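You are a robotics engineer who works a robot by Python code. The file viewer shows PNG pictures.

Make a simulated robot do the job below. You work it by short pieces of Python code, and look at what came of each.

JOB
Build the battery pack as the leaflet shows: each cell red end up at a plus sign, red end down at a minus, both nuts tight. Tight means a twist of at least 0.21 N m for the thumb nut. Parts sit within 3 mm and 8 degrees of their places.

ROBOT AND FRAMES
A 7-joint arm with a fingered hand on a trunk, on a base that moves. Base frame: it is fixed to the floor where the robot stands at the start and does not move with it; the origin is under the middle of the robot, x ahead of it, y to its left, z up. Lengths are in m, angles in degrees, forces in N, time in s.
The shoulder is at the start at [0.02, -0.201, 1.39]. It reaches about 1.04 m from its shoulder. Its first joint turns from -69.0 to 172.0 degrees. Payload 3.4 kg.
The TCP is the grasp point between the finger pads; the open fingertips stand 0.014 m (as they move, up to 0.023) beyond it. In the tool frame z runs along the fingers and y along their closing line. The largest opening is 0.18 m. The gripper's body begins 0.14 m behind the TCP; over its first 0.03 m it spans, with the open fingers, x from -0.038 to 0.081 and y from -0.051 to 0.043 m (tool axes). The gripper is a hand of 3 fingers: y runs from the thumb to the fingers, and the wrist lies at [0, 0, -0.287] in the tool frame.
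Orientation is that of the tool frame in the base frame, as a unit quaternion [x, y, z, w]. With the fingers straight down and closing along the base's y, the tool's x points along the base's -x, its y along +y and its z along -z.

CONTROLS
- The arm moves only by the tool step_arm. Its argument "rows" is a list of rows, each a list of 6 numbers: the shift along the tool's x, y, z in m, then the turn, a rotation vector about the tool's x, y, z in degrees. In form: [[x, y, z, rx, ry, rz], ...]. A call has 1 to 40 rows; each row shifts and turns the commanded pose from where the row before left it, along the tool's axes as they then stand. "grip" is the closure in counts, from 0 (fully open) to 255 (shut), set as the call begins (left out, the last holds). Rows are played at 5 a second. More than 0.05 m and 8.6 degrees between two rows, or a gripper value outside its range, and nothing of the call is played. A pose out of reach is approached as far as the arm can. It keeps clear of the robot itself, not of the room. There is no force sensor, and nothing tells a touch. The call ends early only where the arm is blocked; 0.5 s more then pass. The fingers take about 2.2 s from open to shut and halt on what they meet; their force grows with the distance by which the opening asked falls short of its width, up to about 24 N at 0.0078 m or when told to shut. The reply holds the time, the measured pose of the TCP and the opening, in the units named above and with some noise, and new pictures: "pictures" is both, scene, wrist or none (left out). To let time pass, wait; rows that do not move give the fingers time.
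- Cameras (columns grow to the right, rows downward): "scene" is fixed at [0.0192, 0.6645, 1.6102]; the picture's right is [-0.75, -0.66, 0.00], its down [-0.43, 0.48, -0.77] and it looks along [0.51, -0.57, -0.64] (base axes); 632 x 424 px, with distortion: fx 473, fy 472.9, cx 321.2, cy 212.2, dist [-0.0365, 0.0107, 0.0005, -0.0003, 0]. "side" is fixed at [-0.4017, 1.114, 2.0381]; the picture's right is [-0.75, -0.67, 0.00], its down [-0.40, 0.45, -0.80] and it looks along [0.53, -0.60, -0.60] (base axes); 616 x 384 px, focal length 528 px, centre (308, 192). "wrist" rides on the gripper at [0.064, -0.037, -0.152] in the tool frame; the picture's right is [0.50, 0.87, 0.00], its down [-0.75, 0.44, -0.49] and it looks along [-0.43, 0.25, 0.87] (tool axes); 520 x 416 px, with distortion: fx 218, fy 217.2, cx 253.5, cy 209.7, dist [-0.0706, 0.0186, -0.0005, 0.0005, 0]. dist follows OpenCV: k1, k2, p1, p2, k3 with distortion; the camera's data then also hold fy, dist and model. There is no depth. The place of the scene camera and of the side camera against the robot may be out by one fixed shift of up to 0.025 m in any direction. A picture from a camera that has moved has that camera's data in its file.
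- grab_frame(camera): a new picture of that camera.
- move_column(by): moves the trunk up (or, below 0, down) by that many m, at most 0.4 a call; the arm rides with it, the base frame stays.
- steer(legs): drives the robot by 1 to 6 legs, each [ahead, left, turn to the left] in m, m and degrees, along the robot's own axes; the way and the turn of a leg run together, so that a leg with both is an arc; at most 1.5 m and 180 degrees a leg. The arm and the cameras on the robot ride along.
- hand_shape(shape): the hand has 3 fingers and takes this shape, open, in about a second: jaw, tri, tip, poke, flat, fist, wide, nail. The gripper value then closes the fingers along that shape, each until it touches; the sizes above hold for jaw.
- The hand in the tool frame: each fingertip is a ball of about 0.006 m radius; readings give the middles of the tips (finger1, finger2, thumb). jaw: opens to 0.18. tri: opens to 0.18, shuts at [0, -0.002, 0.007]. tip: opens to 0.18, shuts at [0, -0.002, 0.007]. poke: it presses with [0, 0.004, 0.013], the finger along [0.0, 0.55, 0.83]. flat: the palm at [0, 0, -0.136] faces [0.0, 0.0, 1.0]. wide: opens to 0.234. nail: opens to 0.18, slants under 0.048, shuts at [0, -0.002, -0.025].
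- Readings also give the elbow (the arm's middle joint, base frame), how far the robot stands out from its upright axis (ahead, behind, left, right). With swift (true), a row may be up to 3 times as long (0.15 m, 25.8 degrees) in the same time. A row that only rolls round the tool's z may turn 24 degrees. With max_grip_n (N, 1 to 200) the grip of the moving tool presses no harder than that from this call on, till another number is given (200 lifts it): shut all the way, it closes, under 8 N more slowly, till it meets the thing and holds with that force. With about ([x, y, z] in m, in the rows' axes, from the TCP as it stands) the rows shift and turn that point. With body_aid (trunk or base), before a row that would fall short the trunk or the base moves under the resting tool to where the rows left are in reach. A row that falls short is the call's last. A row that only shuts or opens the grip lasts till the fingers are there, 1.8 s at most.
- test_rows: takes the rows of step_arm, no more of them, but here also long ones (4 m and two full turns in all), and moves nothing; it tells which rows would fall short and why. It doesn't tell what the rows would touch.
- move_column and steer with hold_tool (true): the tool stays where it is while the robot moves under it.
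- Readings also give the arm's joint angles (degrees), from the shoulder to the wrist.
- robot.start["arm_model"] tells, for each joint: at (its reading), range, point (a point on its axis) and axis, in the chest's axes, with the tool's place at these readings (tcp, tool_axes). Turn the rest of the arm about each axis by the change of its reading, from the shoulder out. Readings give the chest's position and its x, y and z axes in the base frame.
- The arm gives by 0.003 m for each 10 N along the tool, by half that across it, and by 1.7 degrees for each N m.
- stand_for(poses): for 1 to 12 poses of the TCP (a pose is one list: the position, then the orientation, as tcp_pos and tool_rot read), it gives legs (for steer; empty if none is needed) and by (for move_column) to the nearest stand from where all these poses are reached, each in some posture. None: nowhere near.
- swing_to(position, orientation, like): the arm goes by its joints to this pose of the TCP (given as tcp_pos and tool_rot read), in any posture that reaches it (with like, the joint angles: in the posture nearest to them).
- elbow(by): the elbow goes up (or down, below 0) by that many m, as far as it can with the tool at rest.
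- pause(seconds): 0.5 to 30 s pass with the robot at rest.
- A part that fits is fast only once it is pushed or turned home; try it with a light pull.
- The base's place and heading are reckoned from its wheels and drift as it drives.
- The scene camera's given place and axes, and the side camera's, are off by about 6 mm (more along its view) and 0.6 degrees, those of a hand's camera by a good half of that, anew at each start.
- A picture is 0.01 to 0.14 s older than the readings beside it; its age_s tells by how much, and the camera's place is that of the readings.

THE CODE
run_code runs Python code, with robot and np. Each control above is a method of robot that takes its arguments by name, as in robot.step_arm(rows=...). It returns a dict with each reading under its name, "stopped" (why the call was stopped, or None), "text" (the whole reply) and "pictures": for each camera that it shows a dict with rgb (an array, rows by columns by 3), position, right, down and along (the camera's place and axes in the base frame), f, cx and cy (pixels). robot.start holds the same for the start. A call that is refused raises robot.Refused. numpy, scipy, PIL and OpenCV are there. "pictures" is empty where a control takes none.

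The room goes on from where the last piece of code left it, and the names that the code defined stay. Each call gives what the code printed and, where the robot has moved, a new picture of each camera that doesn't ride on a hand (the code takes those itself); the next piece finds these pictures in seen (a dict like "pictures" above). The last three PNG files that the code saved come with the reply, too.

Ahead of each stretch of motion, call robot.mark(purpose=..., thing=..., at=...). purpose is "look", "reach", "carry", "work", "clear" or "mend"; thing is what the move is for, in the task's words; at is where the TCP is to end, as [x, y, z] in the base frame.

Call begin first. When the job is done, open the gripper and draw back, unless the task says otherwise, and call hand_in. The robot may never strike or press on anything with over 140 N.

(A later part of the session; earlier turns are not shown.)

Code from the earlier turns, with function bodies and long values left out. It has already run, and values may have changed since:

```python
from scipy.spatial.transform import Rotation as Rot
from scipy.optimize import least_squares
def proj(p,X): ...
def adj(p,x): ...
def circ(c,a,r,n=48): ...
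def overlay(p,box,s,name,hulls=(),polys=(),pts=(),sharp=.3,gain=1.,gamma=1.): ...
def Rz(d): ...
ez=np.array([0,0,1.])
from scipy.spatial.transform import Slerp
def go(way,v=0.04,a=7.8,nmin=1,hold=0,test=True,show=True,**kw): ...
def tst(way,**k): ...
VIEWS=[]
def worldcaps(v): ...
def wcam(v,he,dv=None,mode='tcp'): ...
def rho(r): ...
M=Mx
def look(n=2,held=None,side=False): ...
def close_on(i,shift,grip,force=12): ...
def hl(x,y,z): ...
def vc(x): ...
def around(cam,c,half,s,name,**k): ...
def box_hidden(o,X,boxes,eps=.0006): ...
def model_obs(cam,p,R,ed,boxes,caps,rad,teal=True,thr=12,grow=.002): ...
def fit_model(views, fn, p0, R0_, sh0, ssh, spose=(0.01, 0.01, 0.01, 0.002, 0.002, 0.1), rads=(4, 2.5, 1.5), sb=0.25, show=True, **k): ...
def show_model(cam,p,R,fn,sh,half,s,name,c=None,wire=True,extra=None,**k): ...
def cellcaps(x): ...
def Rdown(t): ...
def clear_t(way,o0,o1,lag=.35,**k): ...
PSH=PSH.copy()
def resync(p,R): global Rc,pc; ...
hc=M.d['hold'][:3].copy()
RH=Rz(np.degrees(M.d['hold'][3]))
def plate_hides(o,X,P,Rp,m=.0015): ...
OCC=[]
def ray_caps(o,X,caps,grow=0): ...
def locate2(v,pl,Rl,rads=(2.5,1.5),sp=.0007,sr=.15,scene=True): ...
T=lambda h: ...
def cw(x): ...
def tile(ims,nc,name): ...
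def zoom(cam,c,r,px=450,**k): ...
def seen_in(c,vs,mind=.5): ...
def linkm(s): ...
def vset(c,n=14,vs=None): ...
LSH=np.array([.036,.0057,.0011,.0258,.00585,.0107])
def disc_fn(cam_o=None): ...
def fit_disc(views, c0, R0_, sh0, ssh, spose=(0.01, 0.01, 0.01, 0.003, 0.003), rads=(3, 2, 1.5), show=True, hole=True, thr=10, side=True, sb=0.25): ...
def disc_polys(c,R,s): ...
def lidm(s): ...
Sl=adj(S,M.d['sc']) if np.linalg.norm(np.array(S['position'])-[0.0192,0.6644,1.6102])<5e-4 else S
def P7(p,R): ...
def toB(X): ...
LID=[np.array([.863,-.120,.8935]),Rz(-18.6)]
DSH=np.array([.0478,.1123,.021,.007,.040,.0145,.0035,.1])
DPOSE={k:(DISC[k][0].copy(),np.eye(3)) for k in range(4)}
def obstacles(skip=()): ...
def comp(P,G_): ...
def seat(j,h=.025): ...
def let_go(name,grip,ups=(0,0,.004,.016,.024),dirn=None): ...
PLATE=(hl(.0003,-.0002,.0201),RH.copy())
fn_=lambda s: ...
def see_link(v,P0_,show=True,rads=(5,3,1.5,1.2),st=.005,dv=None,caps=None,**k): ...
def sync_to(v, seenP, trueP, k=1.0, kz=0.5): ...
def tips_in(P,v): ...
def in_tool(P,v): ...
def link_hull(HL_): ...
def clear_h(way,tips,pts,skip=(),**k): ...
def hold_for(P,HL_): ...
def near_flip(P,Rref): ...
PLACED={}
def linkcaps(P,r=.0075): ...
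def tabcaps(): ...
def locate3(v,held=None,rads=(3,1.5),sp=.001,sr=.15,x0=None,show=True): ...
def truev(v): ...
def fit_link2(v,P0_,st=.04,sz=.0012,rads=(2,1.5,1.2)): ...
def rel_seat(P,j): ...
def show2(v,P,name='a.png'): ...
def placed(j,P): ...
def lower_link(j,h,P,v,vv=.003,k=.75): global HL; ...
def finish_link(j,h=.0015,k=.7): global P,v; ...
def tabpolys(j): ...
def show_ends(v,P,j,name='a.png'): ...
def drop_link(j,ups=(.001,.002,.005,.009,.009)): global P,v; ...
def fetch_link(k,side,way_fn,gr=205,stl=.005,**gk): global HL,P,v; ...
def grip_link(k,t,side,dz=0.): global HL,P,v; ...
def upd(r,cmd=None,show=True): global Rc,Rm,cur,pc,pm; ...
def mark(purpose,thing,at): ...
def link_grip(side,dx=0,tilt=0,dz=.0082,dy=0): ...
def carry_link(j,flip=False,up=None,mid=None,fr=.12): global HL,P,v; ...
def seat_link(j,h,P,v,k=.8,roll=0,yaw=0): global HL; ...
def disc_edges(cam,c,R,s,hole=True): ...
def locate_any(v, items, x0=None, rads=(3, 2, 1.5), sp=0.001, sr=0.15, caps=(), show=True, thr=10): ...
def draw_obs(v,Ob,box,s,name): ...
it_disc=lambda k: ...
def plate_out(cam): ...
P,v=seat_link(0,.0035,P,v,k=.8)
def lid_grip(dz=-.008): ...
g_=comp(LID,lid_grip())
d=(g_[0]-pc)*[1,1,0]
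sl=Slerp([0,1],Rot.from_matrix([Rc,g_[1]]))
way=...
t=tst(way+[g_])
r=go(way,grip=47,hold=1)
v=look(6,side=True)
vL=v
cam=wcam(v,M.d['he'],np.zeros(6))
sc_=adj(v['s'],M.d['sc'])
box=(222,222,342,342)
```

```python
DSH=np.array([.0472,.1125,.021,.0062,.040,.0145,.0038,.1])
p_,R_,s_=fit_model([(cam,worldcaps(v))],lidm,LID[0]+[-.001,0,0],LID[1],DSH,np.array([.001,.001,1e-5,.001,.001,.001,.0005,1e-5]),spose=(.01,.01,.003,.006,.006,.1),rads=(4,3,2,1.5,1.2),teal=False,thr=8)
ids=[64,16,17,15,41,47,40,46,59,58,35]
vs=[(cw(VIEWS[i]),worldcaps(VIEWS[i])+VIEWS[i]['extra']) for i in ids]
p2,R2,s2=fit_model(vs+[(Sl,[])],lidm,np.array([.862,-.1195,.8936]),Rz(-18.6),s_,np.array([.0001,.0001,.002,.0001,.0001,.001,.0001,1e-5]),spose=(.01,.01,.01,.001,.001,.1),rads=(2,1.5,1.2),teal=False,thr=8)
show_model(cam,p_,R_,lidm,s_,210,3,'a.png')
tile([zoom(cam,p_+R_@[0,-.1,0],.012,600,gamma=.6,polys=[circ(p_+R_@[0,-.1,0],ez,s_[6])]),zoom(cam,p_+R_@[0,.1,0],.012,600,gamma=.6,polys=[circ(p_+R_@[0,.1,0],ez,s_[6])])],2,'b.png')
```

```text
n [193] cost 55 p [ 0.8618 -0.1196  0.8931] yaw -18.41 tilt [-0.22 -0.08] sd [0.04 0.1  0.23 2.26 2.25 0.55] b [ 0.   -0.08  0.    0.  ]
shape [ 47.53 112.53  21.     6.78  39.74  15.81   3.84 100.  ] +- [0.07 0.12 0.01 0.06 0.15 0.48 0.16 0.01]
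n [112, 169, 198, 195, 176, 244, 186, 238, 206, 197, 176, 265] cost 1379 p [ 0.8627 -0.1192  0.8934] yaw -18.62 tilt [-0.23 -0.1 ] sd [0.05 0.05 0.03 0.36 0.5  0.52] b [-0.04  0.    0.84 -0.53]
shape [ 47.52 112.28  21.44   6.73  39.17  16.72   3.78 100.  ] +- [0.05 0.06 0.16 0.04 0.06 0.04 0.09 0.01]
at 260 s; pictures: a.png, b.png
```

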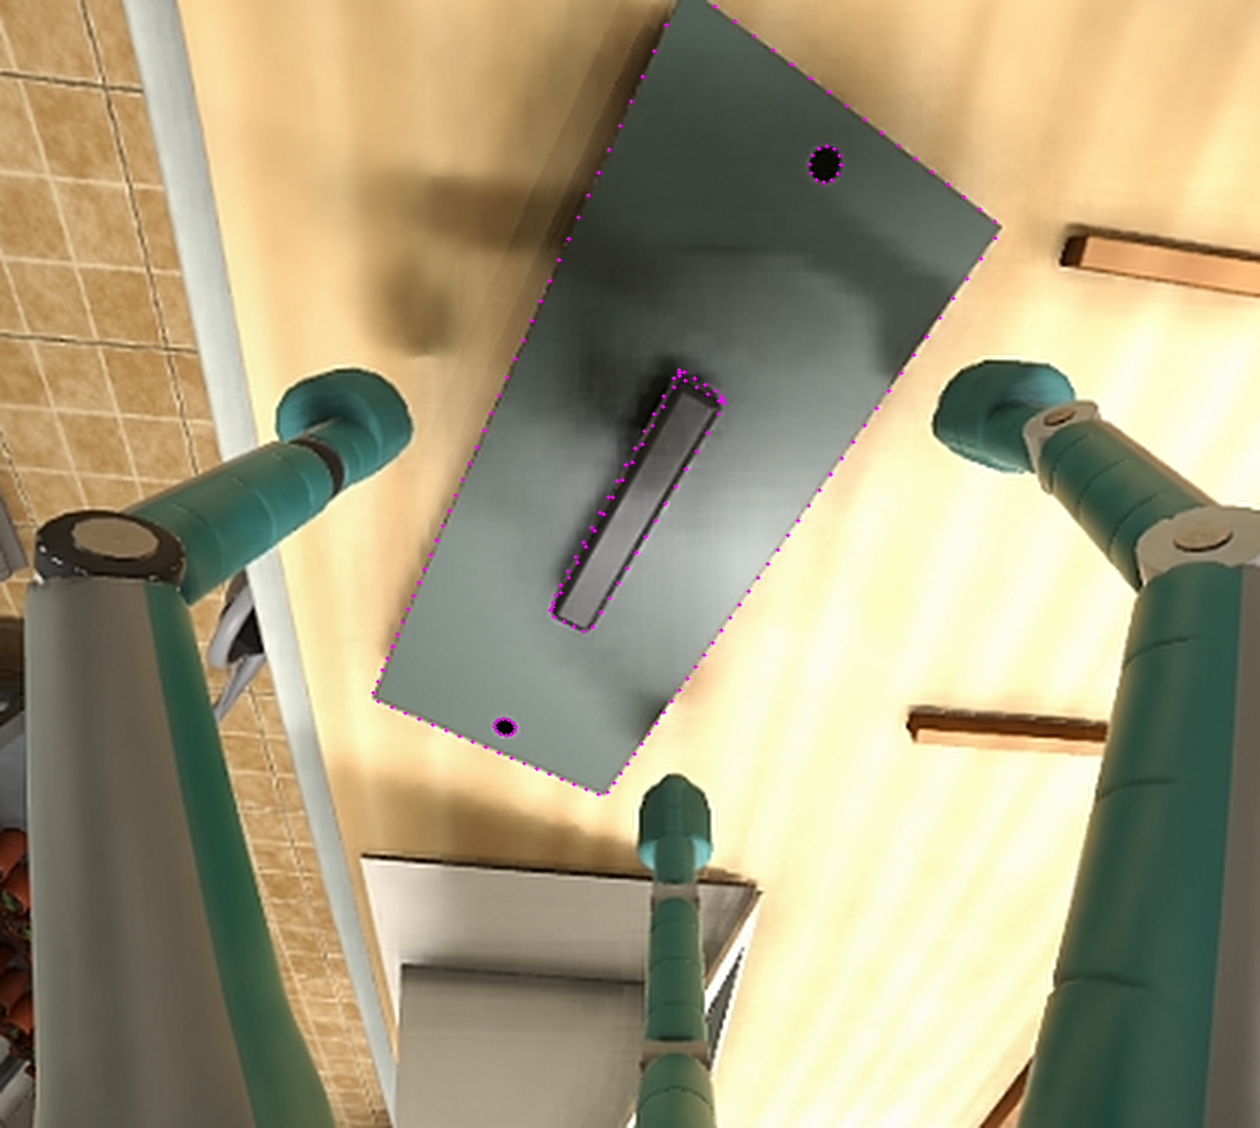

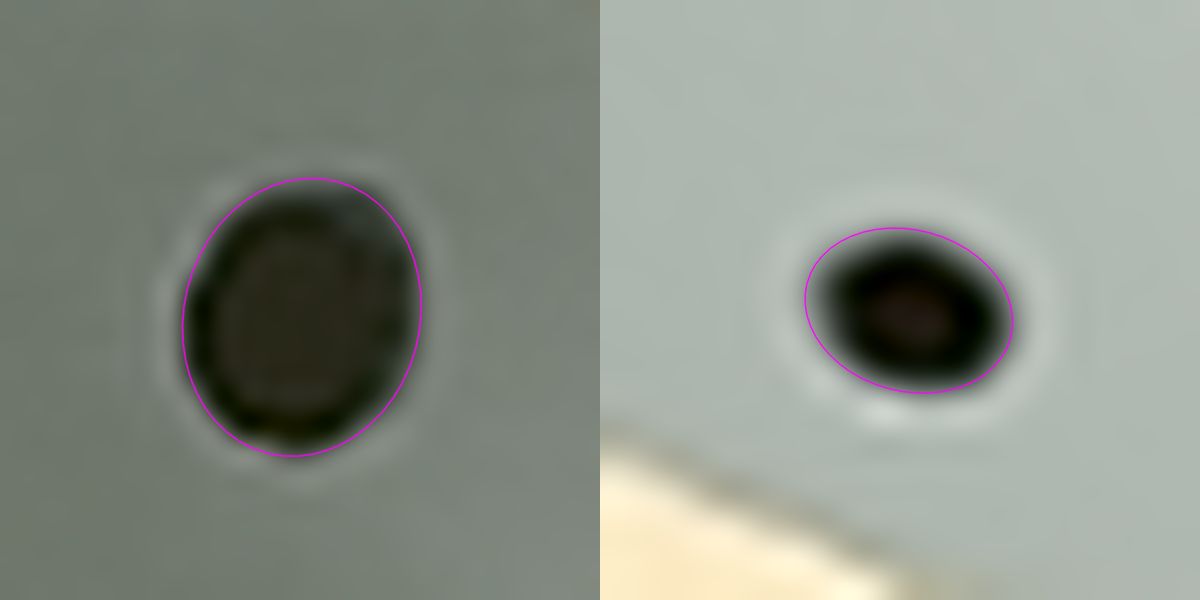

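```python
DSH=np.array([.0475,.1125,.0212,.0067,.0395,.016,.0038,.1]); LID=[np.array([.8625,-.1193,.8935]),Rz(-18.55)]
sync_to(v,(p_,R_),LID,kz=1.)
g_=comp(LID,lid_grip(-.009))
r=go([(g_[0]+ez*.015,g_[1]),g_],v=.014)
v=look(3)
def lid_in_hand(v,P0_,show=True,dv=None,sz=.003,st=.03):
    cam=wcam(v,M.d['he'],np.zeros(6) if dv is None else dv); vt=v if dv is None else truev(v)
    p_,R_,_=fit_model([(cam,worldcaps(vt))],lidm,*P0_,DSH,np.full(8,1e-5),spose=(.01,.01,sz,st,st,.1),rads=(4,2.5,1.5,1.2),teal=False,thr=8,show=show)
    return p_,R_
P=lid_in_hand(v,LID); t=tips_in(P,v); print(t)
ax_=(t[2,0]+2*t[:2,0].mean())/3; assert abs(ax_+18)<3 and -14<t[:,2].mean()<-5
close_on(None,P[1]@[-(ax_+18.5)*1e-3*.8,0,0],90,16)
v=look(3); P=lid_in_hand(v,P); print(tips_in(P,v)); HD=in_tool(P,v)
show_model(wcam(v,M.d['he'],np.zeros(6)),*P,lidm,DSH,210,3,'a.png')
```

```text
t 261.4 stop None tcp [ 0.8456 -0.114   0.8927] err mm [ 0.2 -0.5  1.2] deg [-0.07  0.09 -0.03] open 0.1481 q [69.1, 76.0, -96.5, 67.8, 95.5, -63.0, -132.5]
n [178] cost 39 p [ 0.8615 -0.1195  0.8944] yaw -18.54 tilt [0.12 0.07] sd [0.03 0.06 0.07 1.17 1.59 0.46] b [0. 0. 0. 0.]
[[-56.7 -69.  -10.6]
 [-55.7  68.   -9.6]
 [ 63.   -0.   -8. ]]
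t 263.4 stop None tcp [ 0.8443 -0.1127  0.8921] err mm [0.4 0.4 0.6] deg [ 0.03  0.16 -0.03] open 0.1181 q [69.1, 76.4, -96.5, 68.6, 95.2, -63.0, -132.0]
tips [[0.0532, 0.0341, 0.0076], [-0.0521, 0.0333, 0.0078], [-0.0003, -0.0694, 0.0067]]
n [172] cost 37 p [ 0.8616 -0.1182  0.8946] yaw -19.04 tilt [-0.03 -0.06] sd [0.03 0.06 0.07 1.2  1.6  0.46] b [0.   0.03 0.   0.  ]
[[-51.8 -53.9  -9.9]
 [-51.9  51.4 -10.3]
 [ 51.3   0.5  -9.4]]
at 263 s; pictures: scene, side, a.png
```

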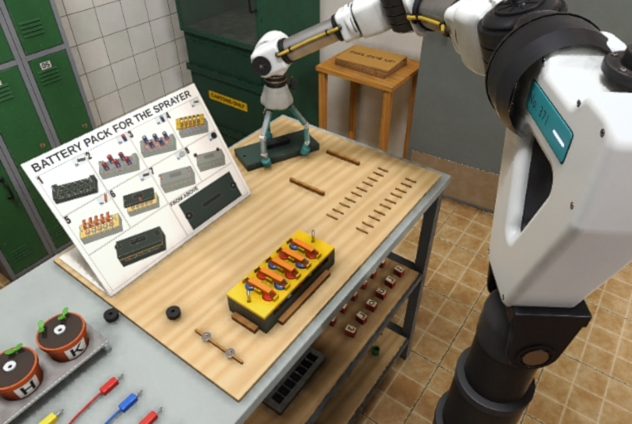

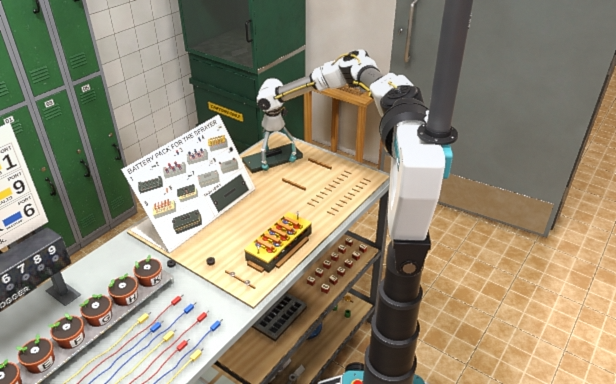

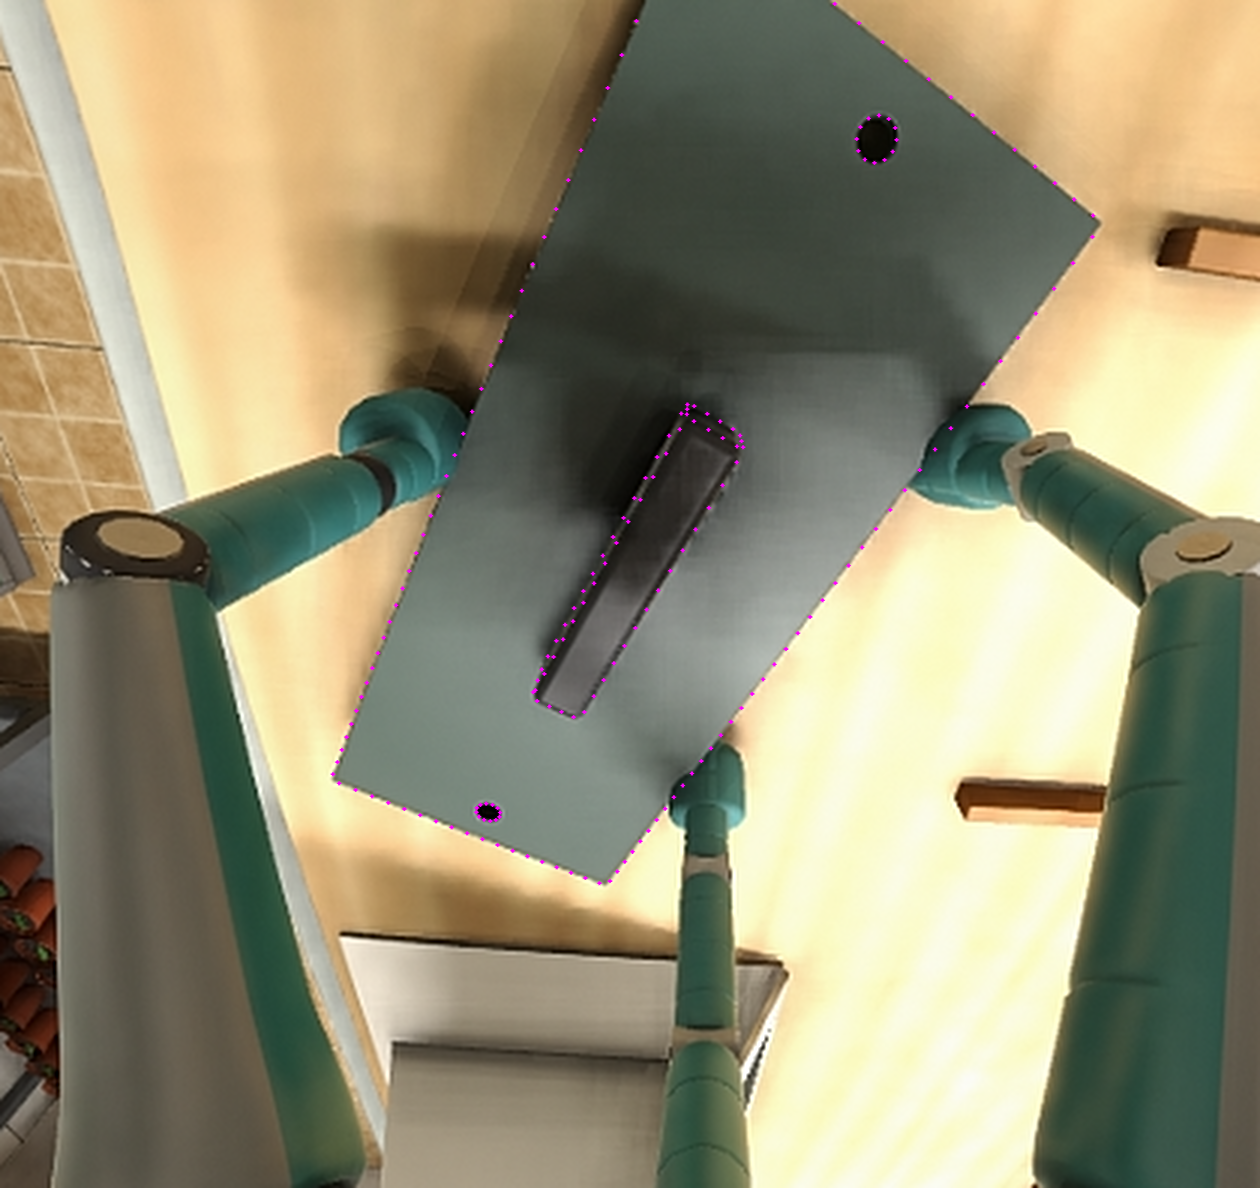

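```python
lidpts=np.array([[a*.0475,b*.1125,z] for a in (1,-1) for b in (1,.5,0,-.5,-1) for z in (0,-.0212)]+[[0,b*.1125,-.0212] for b in (1,-1)])
TL_=lambda h:hold_for((hl(0,0,h),RH),HD)
tg=TL_(.078); d=(tg[0]-pc)*[1,1,0]; sl=Slerp([0,1],Rot.from_matrix([Rc,tg[1]]))
LIDHOME=LID; LID=[np.array([3.,3,0]),np.eye(3)]
way=[(pc+ez*.018,Rc,.012),(pc*[1,1,0]+ez*.965+d*.1+[-.015,-.012,0],sl(.15).as_matrix()),(pc*[1,1,0]+ez*1.0+d*.5+[-.035,-.03,0],sl(.7).as_matrix()),(tg[0]+ez*.02-d*.1,tg[1]),(tg[0]+ez*.008,tg[1],.015),(*tg,.008)]
t=tst(way,v=.035); c=clear_h(way,np.array(cur['fingertips']),HD[0]+lidpts@HD[1].T,v=.035); print(c)
print(clear_h(way[2:],np.array(cur['fingertips']),HD[0]+lidpts@HD[1].T,v=.035,start=way[1][:2]))
mark('carry','lid',TL_(.0413)[0])
r=go(way,v=.035,hold=1); print(r['fingertips'])
v=look(6,side=True)
P=lid_in_hand(v,comp((v['p'],v['R']),HD)); H2=in_tool(P,v); print('moved in hand',np.round((H2[0]-HD[0])*1e3,1),np.round(np.degrees(Rot.from_matrix(H2[1]@HD[1].T).as_rotvec()),2)); HD=H2
def rel_lid(P): print(' lid vs holder',np.round(RH.T@(P[0]-hc)*1e3,2),np.round(np.degrees(Rot.from_matrix(RH.T@P[1]).as_rotvec()),2),'holes',[np.round(RH.T@(P[0]+P[1]@[0,s*.1,-.004]-hl(0,s*.1,.0505))*1e3,2) for s in (1,-1)])
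rel_lid(P)
show_model(wcam(v,M.d['he'],np.zeros(6)),*P,lidm,DSH,260,2,'a.png')
show_model(adj(v['s'],M.d['sc']),*P,lidm,DSH,75,8,'b.png',gamma=.7)
```

```text
20 every row is in reach
([('board', np.float64(6.9), 0), ('table', np.float64(18.9), 0), ('stud-1', np.float64(32.5), 43)], [('board', 1.9, 0), ('stud1', 11.8, 59), ('stud-1', 11.8, 59)])
([('stud-1', np.float64(32.5), 34), ('tabs', np.float64(33.7), 50), ('link10', np.float64(34.1), 50)], [('stud1', 11.8, 50), ('stud-1', 11.8, 50), ('tabs', 27.9, 50)])
t 269.3 stop None tcp [0.472  0.2285 0.9785] err mm [0.8 0.7 0.9] deg [ 0.03 -0.08 -0.05] open 0.1187 q [22.7, 54.2, -41.8, 143.4, 58.8, -108.0, -79.4]
[[0.0534, 0.032, 0.0084], [-0.0522, 0.0323, 0.0078], [-0.0004, -0.0707, 0.0072]]
n [179] cost 56 p [0.4909 0.231  0.9807] yaw 5.51 tilt [-0.02  0.09] sd [0.03 0.06 0.07 1.02 1.8  0.45] b [0.   0.03 0.   0.  ]
moved in hand [-0.3 -0.9  0.3] [-0.07  0.11 -0.24]
 lid vs holder [ 1.72  0.91 78.64] [-0.09 -0.01  0.18] holes [array([ 1.4 ,  0.91, 23.99]), array([ 2.04,  0.91, 24.3 ])]
at 269 s; pictures: scene, side, a.png, b.png
```

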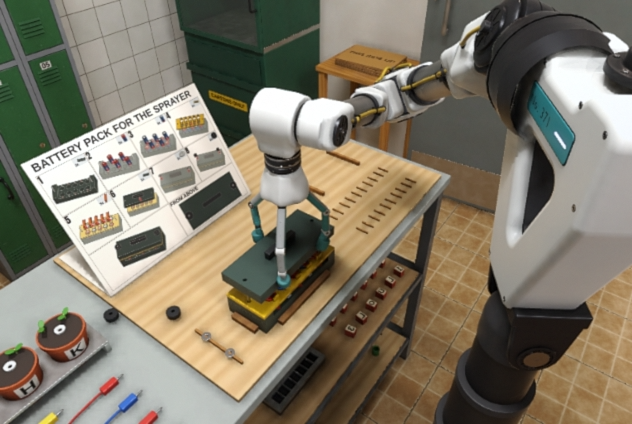

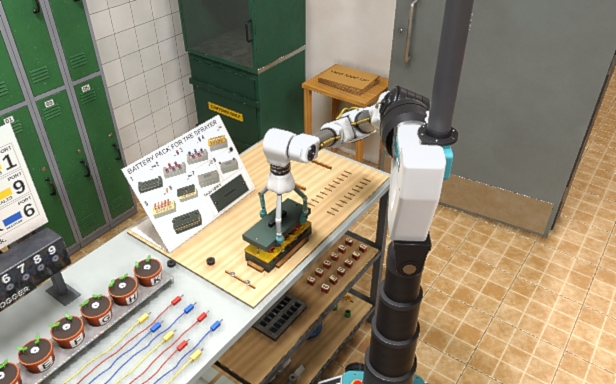

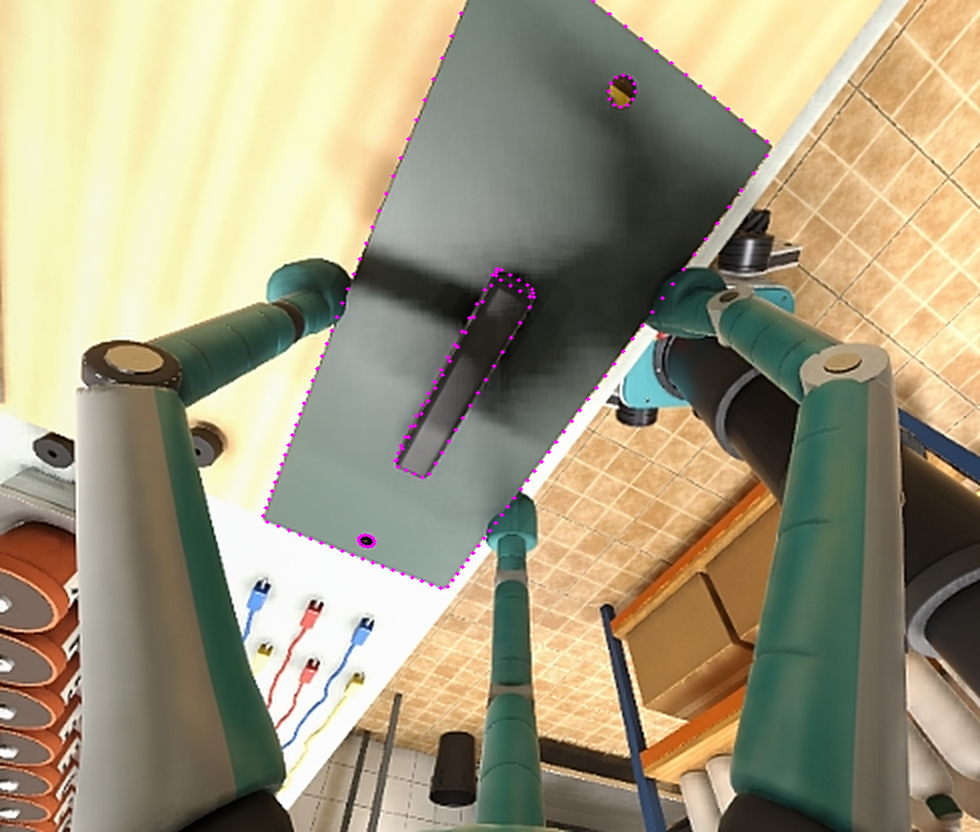

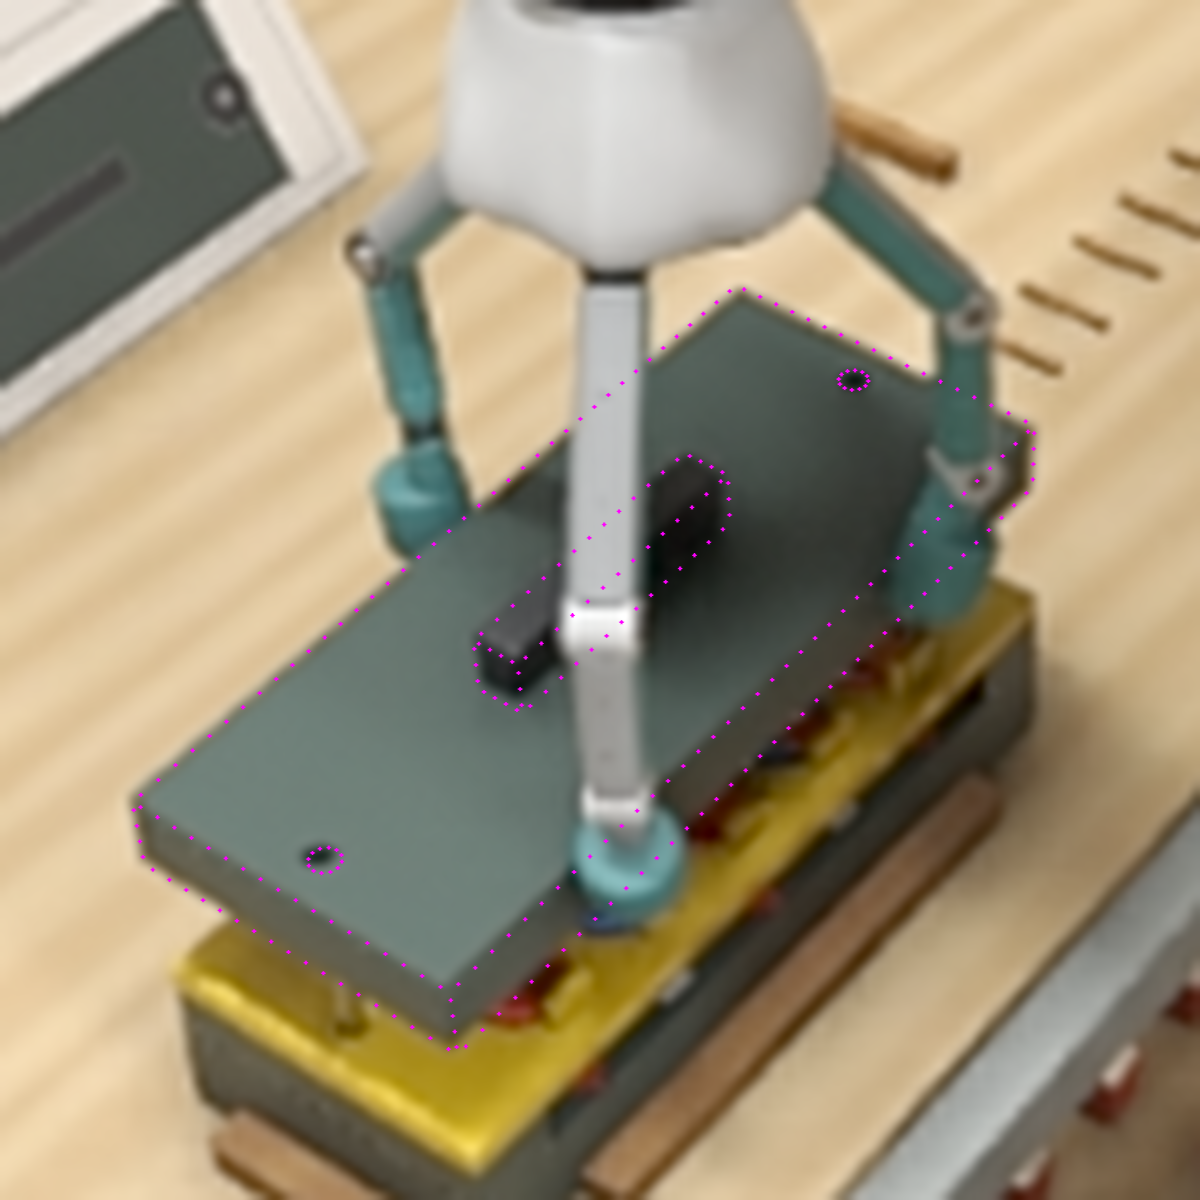

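```python
def locate_lid(v,HD,rads=(2,1.5,1.2),sp=.0008,sr=.12,extra=None):
    x=np.zeros(6); sc_=adj(v['s'],M.d['sc']); ed,bx=lidm(DSH); ed=tuple(e[(np.abs(ed[0][:,0])>.02)|(np.abs(ed[0][:,1])>.06)] for e in ed)
    def PR(x):
        R=Rot.from_rotvec(x[3:6]).as_matrix()@v['R']; return v['p']+x[:3]+R@HD[0],R@HD[1]
    x=np.zeros(8)
    for rad in rads:
        cam=wcam(v,M.d['he'],x[:6]); P=PR(x); vt=dict(v,p=v['p']+x[:3]); cp=worldcaps(vt); Ob=[]
        lidocc=lambda o,X:box_hidden(P[1].T@(o-P[0]),(X-P[0])@P[1],[(c,h+.002) for c,h in bx])
        OCC[:]=[lidocc]
        for p,R,fn,sg in [it_disc(k) for k in DPOSE]:
            e_,b_=fn(cam); m,e,n=model_obs(cam,p,R,e_,b_,cp,rad,thr=10)
            if m.sum()>4: Ob.append((p+e_[0][m]@R.T,e,n,sg))
        OCC[:]=[]
        m,e,n=model_obs(sc_,*P,ed,bx,cp,rad,teal=False,thr=8)
        def rs(x):
            cam=wcam(v,M.d['he'],x[:6]); P=PR(x); r=[((proj(cam,X)-e_)*n_).sum(1)/s for X,e_,n_,s in Ob]
            r.append((((proj(sc_,P[0]+ed[0][m]@P[1].T)-e)*n).sum(1)+np.where(ed[4][m]==2,x[7],x[6]))/.5)
            if extra: r.append(extra(cam,P))
            return np.r_[rho(np.concatenate(r)),x[:3]/sp,x[3:6]/np.radians(sr),x[6:]/.25]
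        o=least_squares(rs,x,x_scale='jac'); x=o.x
    v['dv']=x[:6]; v['pt']=v['p']+x[:3]; v['Rt']=Rot.from_rotvec(x[3:6]).as_matrix()@v['R']
    print('n',[len(q[0]) for q in Ob],m.sum(),'cost %.0f'%o.cost,'dv',np.round(x[:3]*1e3,1),np.round(np.degrees(x[3:6]),2),'b',np.round(x[6:],2),'sd',np.round(np.sqrt(np.diag(np.linalg.inv(o.jac.T@o.jac)))[:3]*1e3,2))
    P=PR(x); rel_lid(P); return P
P=locate_lid(v,HD)
# check of the scene camera on the plate, from the picture with the hand away
scL=adj(vL['s'],M.d['sc']); p_,R_,_=fit_model([(scL,[c for Q in PLACED.values() for c in linkcaps(Q)])],lambda s:plate_out(None),*PLATE,PSH,np.full(14,1e-5),spose=(.003,.003,.0001,.001,.001,.05),rads=(1.5,1.2),thr=8)
print(np.round(RH.T@(p_-PLATE[0])*1e3,2))
cam=vc(v); hp=P[0]+P[1]@[0,-.1,0]
plo=np.array([PLATE[0]+RH@[a*PSH[0],b*PSH[1],0] for a,b in ((1,1),(1,-1),(0,-1),(-1,-1),(-1,1))])
tile([zoom(cam,hp,.008,650,gamma=.7,polys=[circ(hp,ez,.0038),circ(hp-ez*.004,ez,.0038),plo,circ(hl(0,-.1,.0505),ez,.0025),circ(PLATE[0]+RH@[0,-.1,0],ez,.0037)]),zoom(adj(v['s'],M.d['sc']),hl(0,.1,.045),.04,650,gamma=.7,polys=[circ(P[0]+P[1]@[0,.1,0],ez,.0038),circ(PLATE[0]+RH@[0,.1,0],ez,.0037),plo])],2,'a.png')
```

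```text
n [28] 148 cost 25 dv [0.5 0.2 0.3] [ 0.18  0.13 -0.23] b [-0.04 -0.16] sd [0.27 0.24 0.35]
 lid vs holder [ 2.2   0.99 78.89] [ 0.1   0.1  -0.05] holes [array([ 2.28,  0.99, 24.57]), array([ 2.1 ,  0.99, 24.22])]
n [158] cost 75 p [0.4892 0.2305 0.9222] yaw 4.96 tilt [ 0.01 -0.03] sd [0.12 0.15 0.1  0.89 0.96 1.52] b [0. 0. 0. 0.]
[-0.31  0.8  -0.02]
at 269 s; pictures: a.png
```

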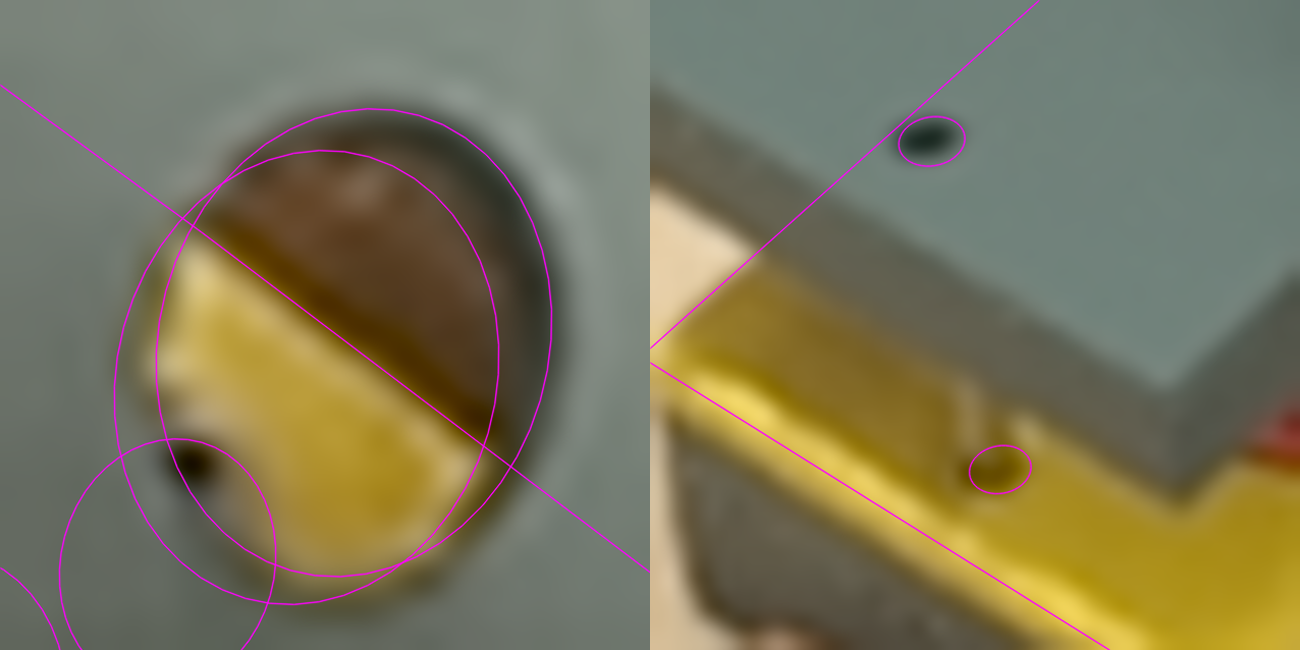

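```python
def move_lid(h,P,v,k=.85,vv=.005,dxy=(0,0)):
    global HD
    HD=in_tool(P,truev(v)); resync(v['pt'],v['Rt'])
    rv=Rot.from_matrix(RH@P[1].T).as_rotvec()*.7; tgt=hl(dxy[0],dxy[1],h)
    tg=hold_for((P[0]+(tgt-P[0])*[k,k,1],Rot.from_rotvec(rv).as_matrix()@P[1]),HD); d=tg[0]-pc
    r=go([(pc+d*[1,1,.4],tg[1]),tg],v=vv)
    v=look(6); Pn=lid_in_hand(v,comp((v['p'],v['R']),HD),show=False); H2=in_tool(Pn,v); print('moved in hand',np.round((H2[0]-HD[0])*1e3,1),np.round(np.degrees(Rot.from_matrix(H2[1]@HD[1].T).as_rotvec()),2)); HD=H2
    return locate_lid(v,HD),v
def show_holes(P,v,name='a.png'):
    cam=vc(v); sc_=adj(v['s'],M.d['sc']); ims=[]
    for s in (-1,1):
        hp=P[0]+P[1]@[0,s*.1,0]; po_=[circ(hp,ez,.0038),circ(hl(0,s*.1,.0505),ez,.0018)]
        ims+=[zoom(cam,hp,.008,500,gamma=.7,polys=po_),zoom(sc_,hp,.02,500,gamma=.7,polys=po_)]
    tile(ims,2,name)
P,v=move_lid(.0595,P,v); show_holes(P,v)
```

```text
t 270.7 stop None tcp [0.4687 0.2264 0.9595] err mm [-1.9 -1.2  0.1] deg [-0.04  0.03  0.04] open 0.1187 q [23.5, 56.4, -46.8, 142.4, 56.5, -103.4, -79.0]
moved in hand [ 0.  -0.   0.1] [ 0.03 -0.02  0.02]
n [20] 143 cost 23 dv [ 1.1  0.8 -0. ] [ 0.03  0.08 -0.2 ] b [-0.08 -0.18] sd [0.27 0.24 0.36]
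 lid vs holder [-0.53 -0.28 59.47] [ 0.06  0.11 -0.19] holes [array([-0.2 , -0.27,  5.07]), array([-0.88, -0.27,  4.87])]
at 271 s; pictures: scene, side, a.png
```

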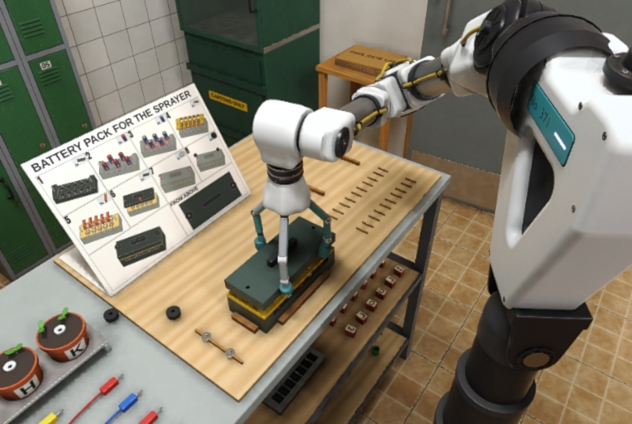

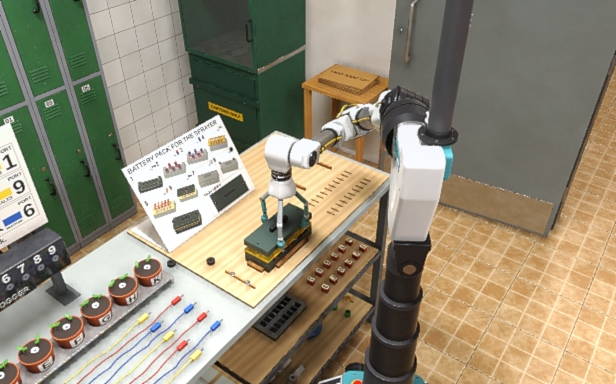

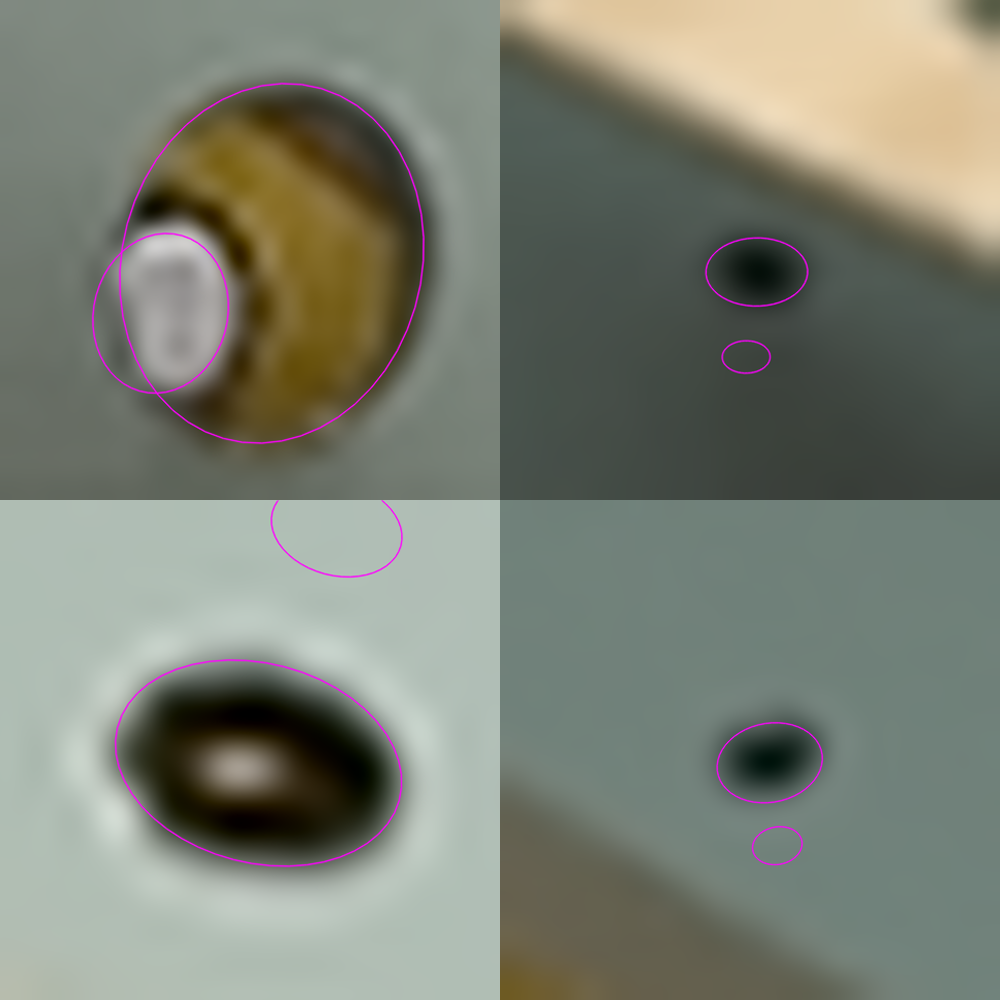

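```python
P,v=move_lid(.0465,P,v,k=.75,vv=.004); show_holes(P,v)
```

```text
t 272.0 stop None tcp [0.4694 0.2278 0.946 ] err mm [-0.8  0.4 -0.5] deg [-0.09  0.07  0.23] open 0.1187 q [22.4, 56.2, -47.9, 141.1, 54.5, -101.8, -79.9]
moved in hand [-0.1  0.   0. ] [-0.02  0.01  0.  ]
n [12] 154 cost 45 dv [ 0.9 -0.  -0.3] [ 0.15 -0.   -0.35] b [ 0.03 -0.41] sd [0.28 0.25 0.37]
 lid vs holder [-0.01  0.32 45.71] [ 0.08  0.11 -0.18] holes [array([ 0.29,  0.32, -8.65]), array([-0.33,  0.32, -8.92])]
at 272 s; pictures: scene, side, a.png
```

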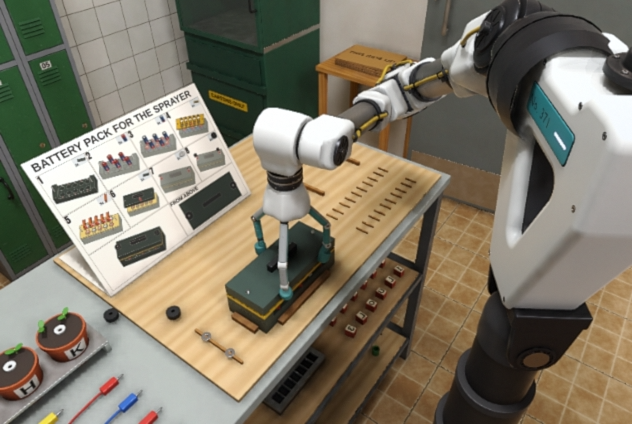

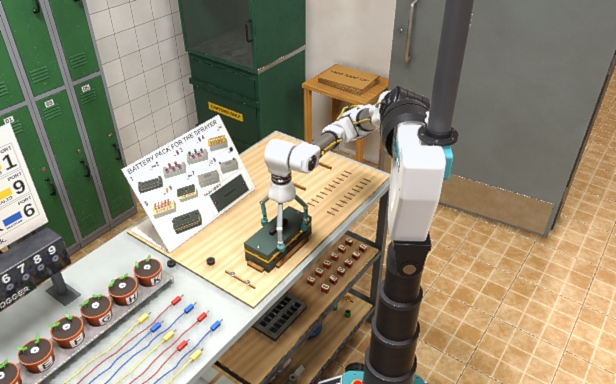

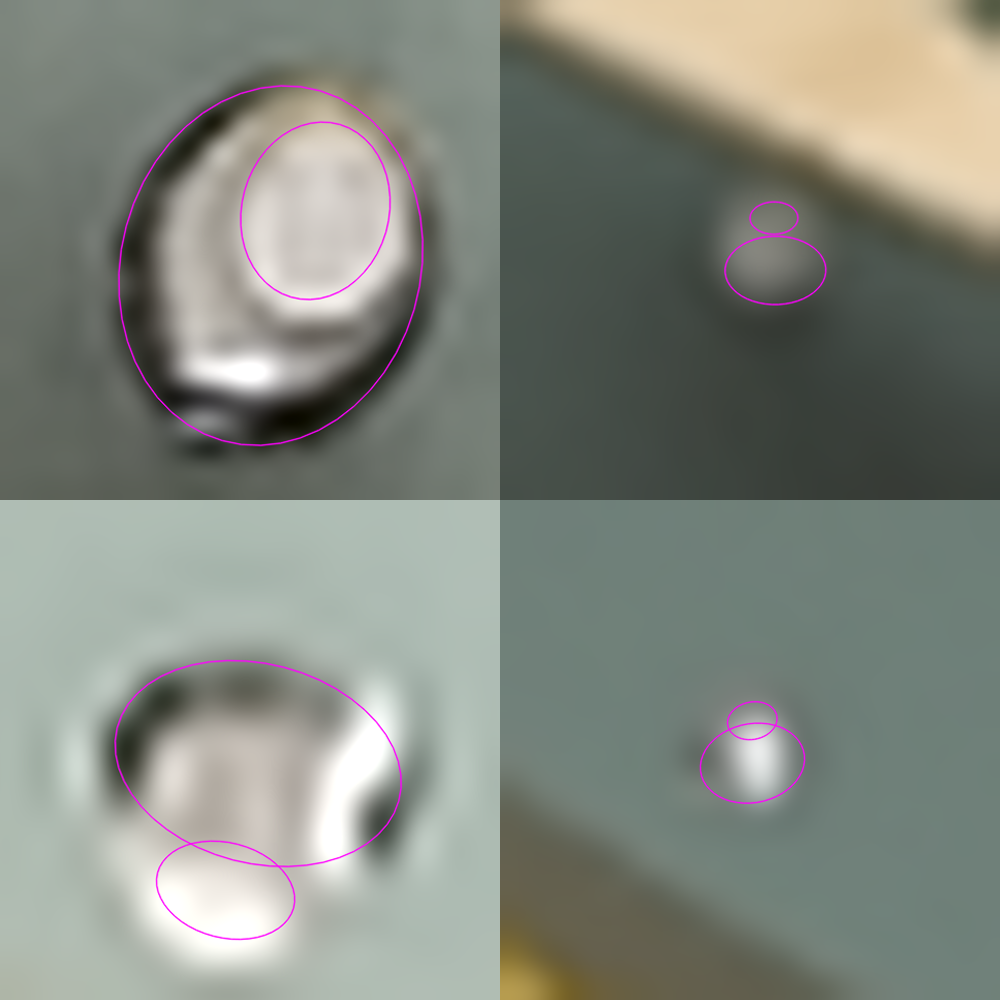

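```python
P,v=move_lid(.0402,P,v,k=.4,vv=.003); show_holes(P,v)
print(v['pt']-v['pc'])
around(adj(v['s'],M.d['sc']),hc+ez*.02,70,9,'b.png',gamma=.7)
```

```text
t 272.7 stop None tcp [0.4702 0.2272 0.9422] err mm [-0.1 -0.5  2. ] deg [-0.25 -0.25  0.47] open 0.1187 q [22.3, 56.0, -48.5, 140.7, 53.7, -101.7, -80.4]
moved in hand [ 0.  -0.  -0.1] [ 0.05 -0.28  0.04]
n [8, 8, 8] 156 cost 34 dv [ 0.6 -0.  -0.3] [-0.05  0.12 -0.17] b [-0.17 -0.23] sd [0.21 0.19 0.26]
 lid vs holder [ 0.47 -0.34 42.12] [-0.   -0.11  0.2 ] holes [array([  0.13,  -0.34, -12.39]), array([  0.82,  -0.34, -12.37])]
[ 0.0005 -0.0005  0.0017]
b.png (np.int64(213), np.int64(199), np.int64(353), np.int64(339))
at 273 s; pictures: scene, side, a.png, b.png
```

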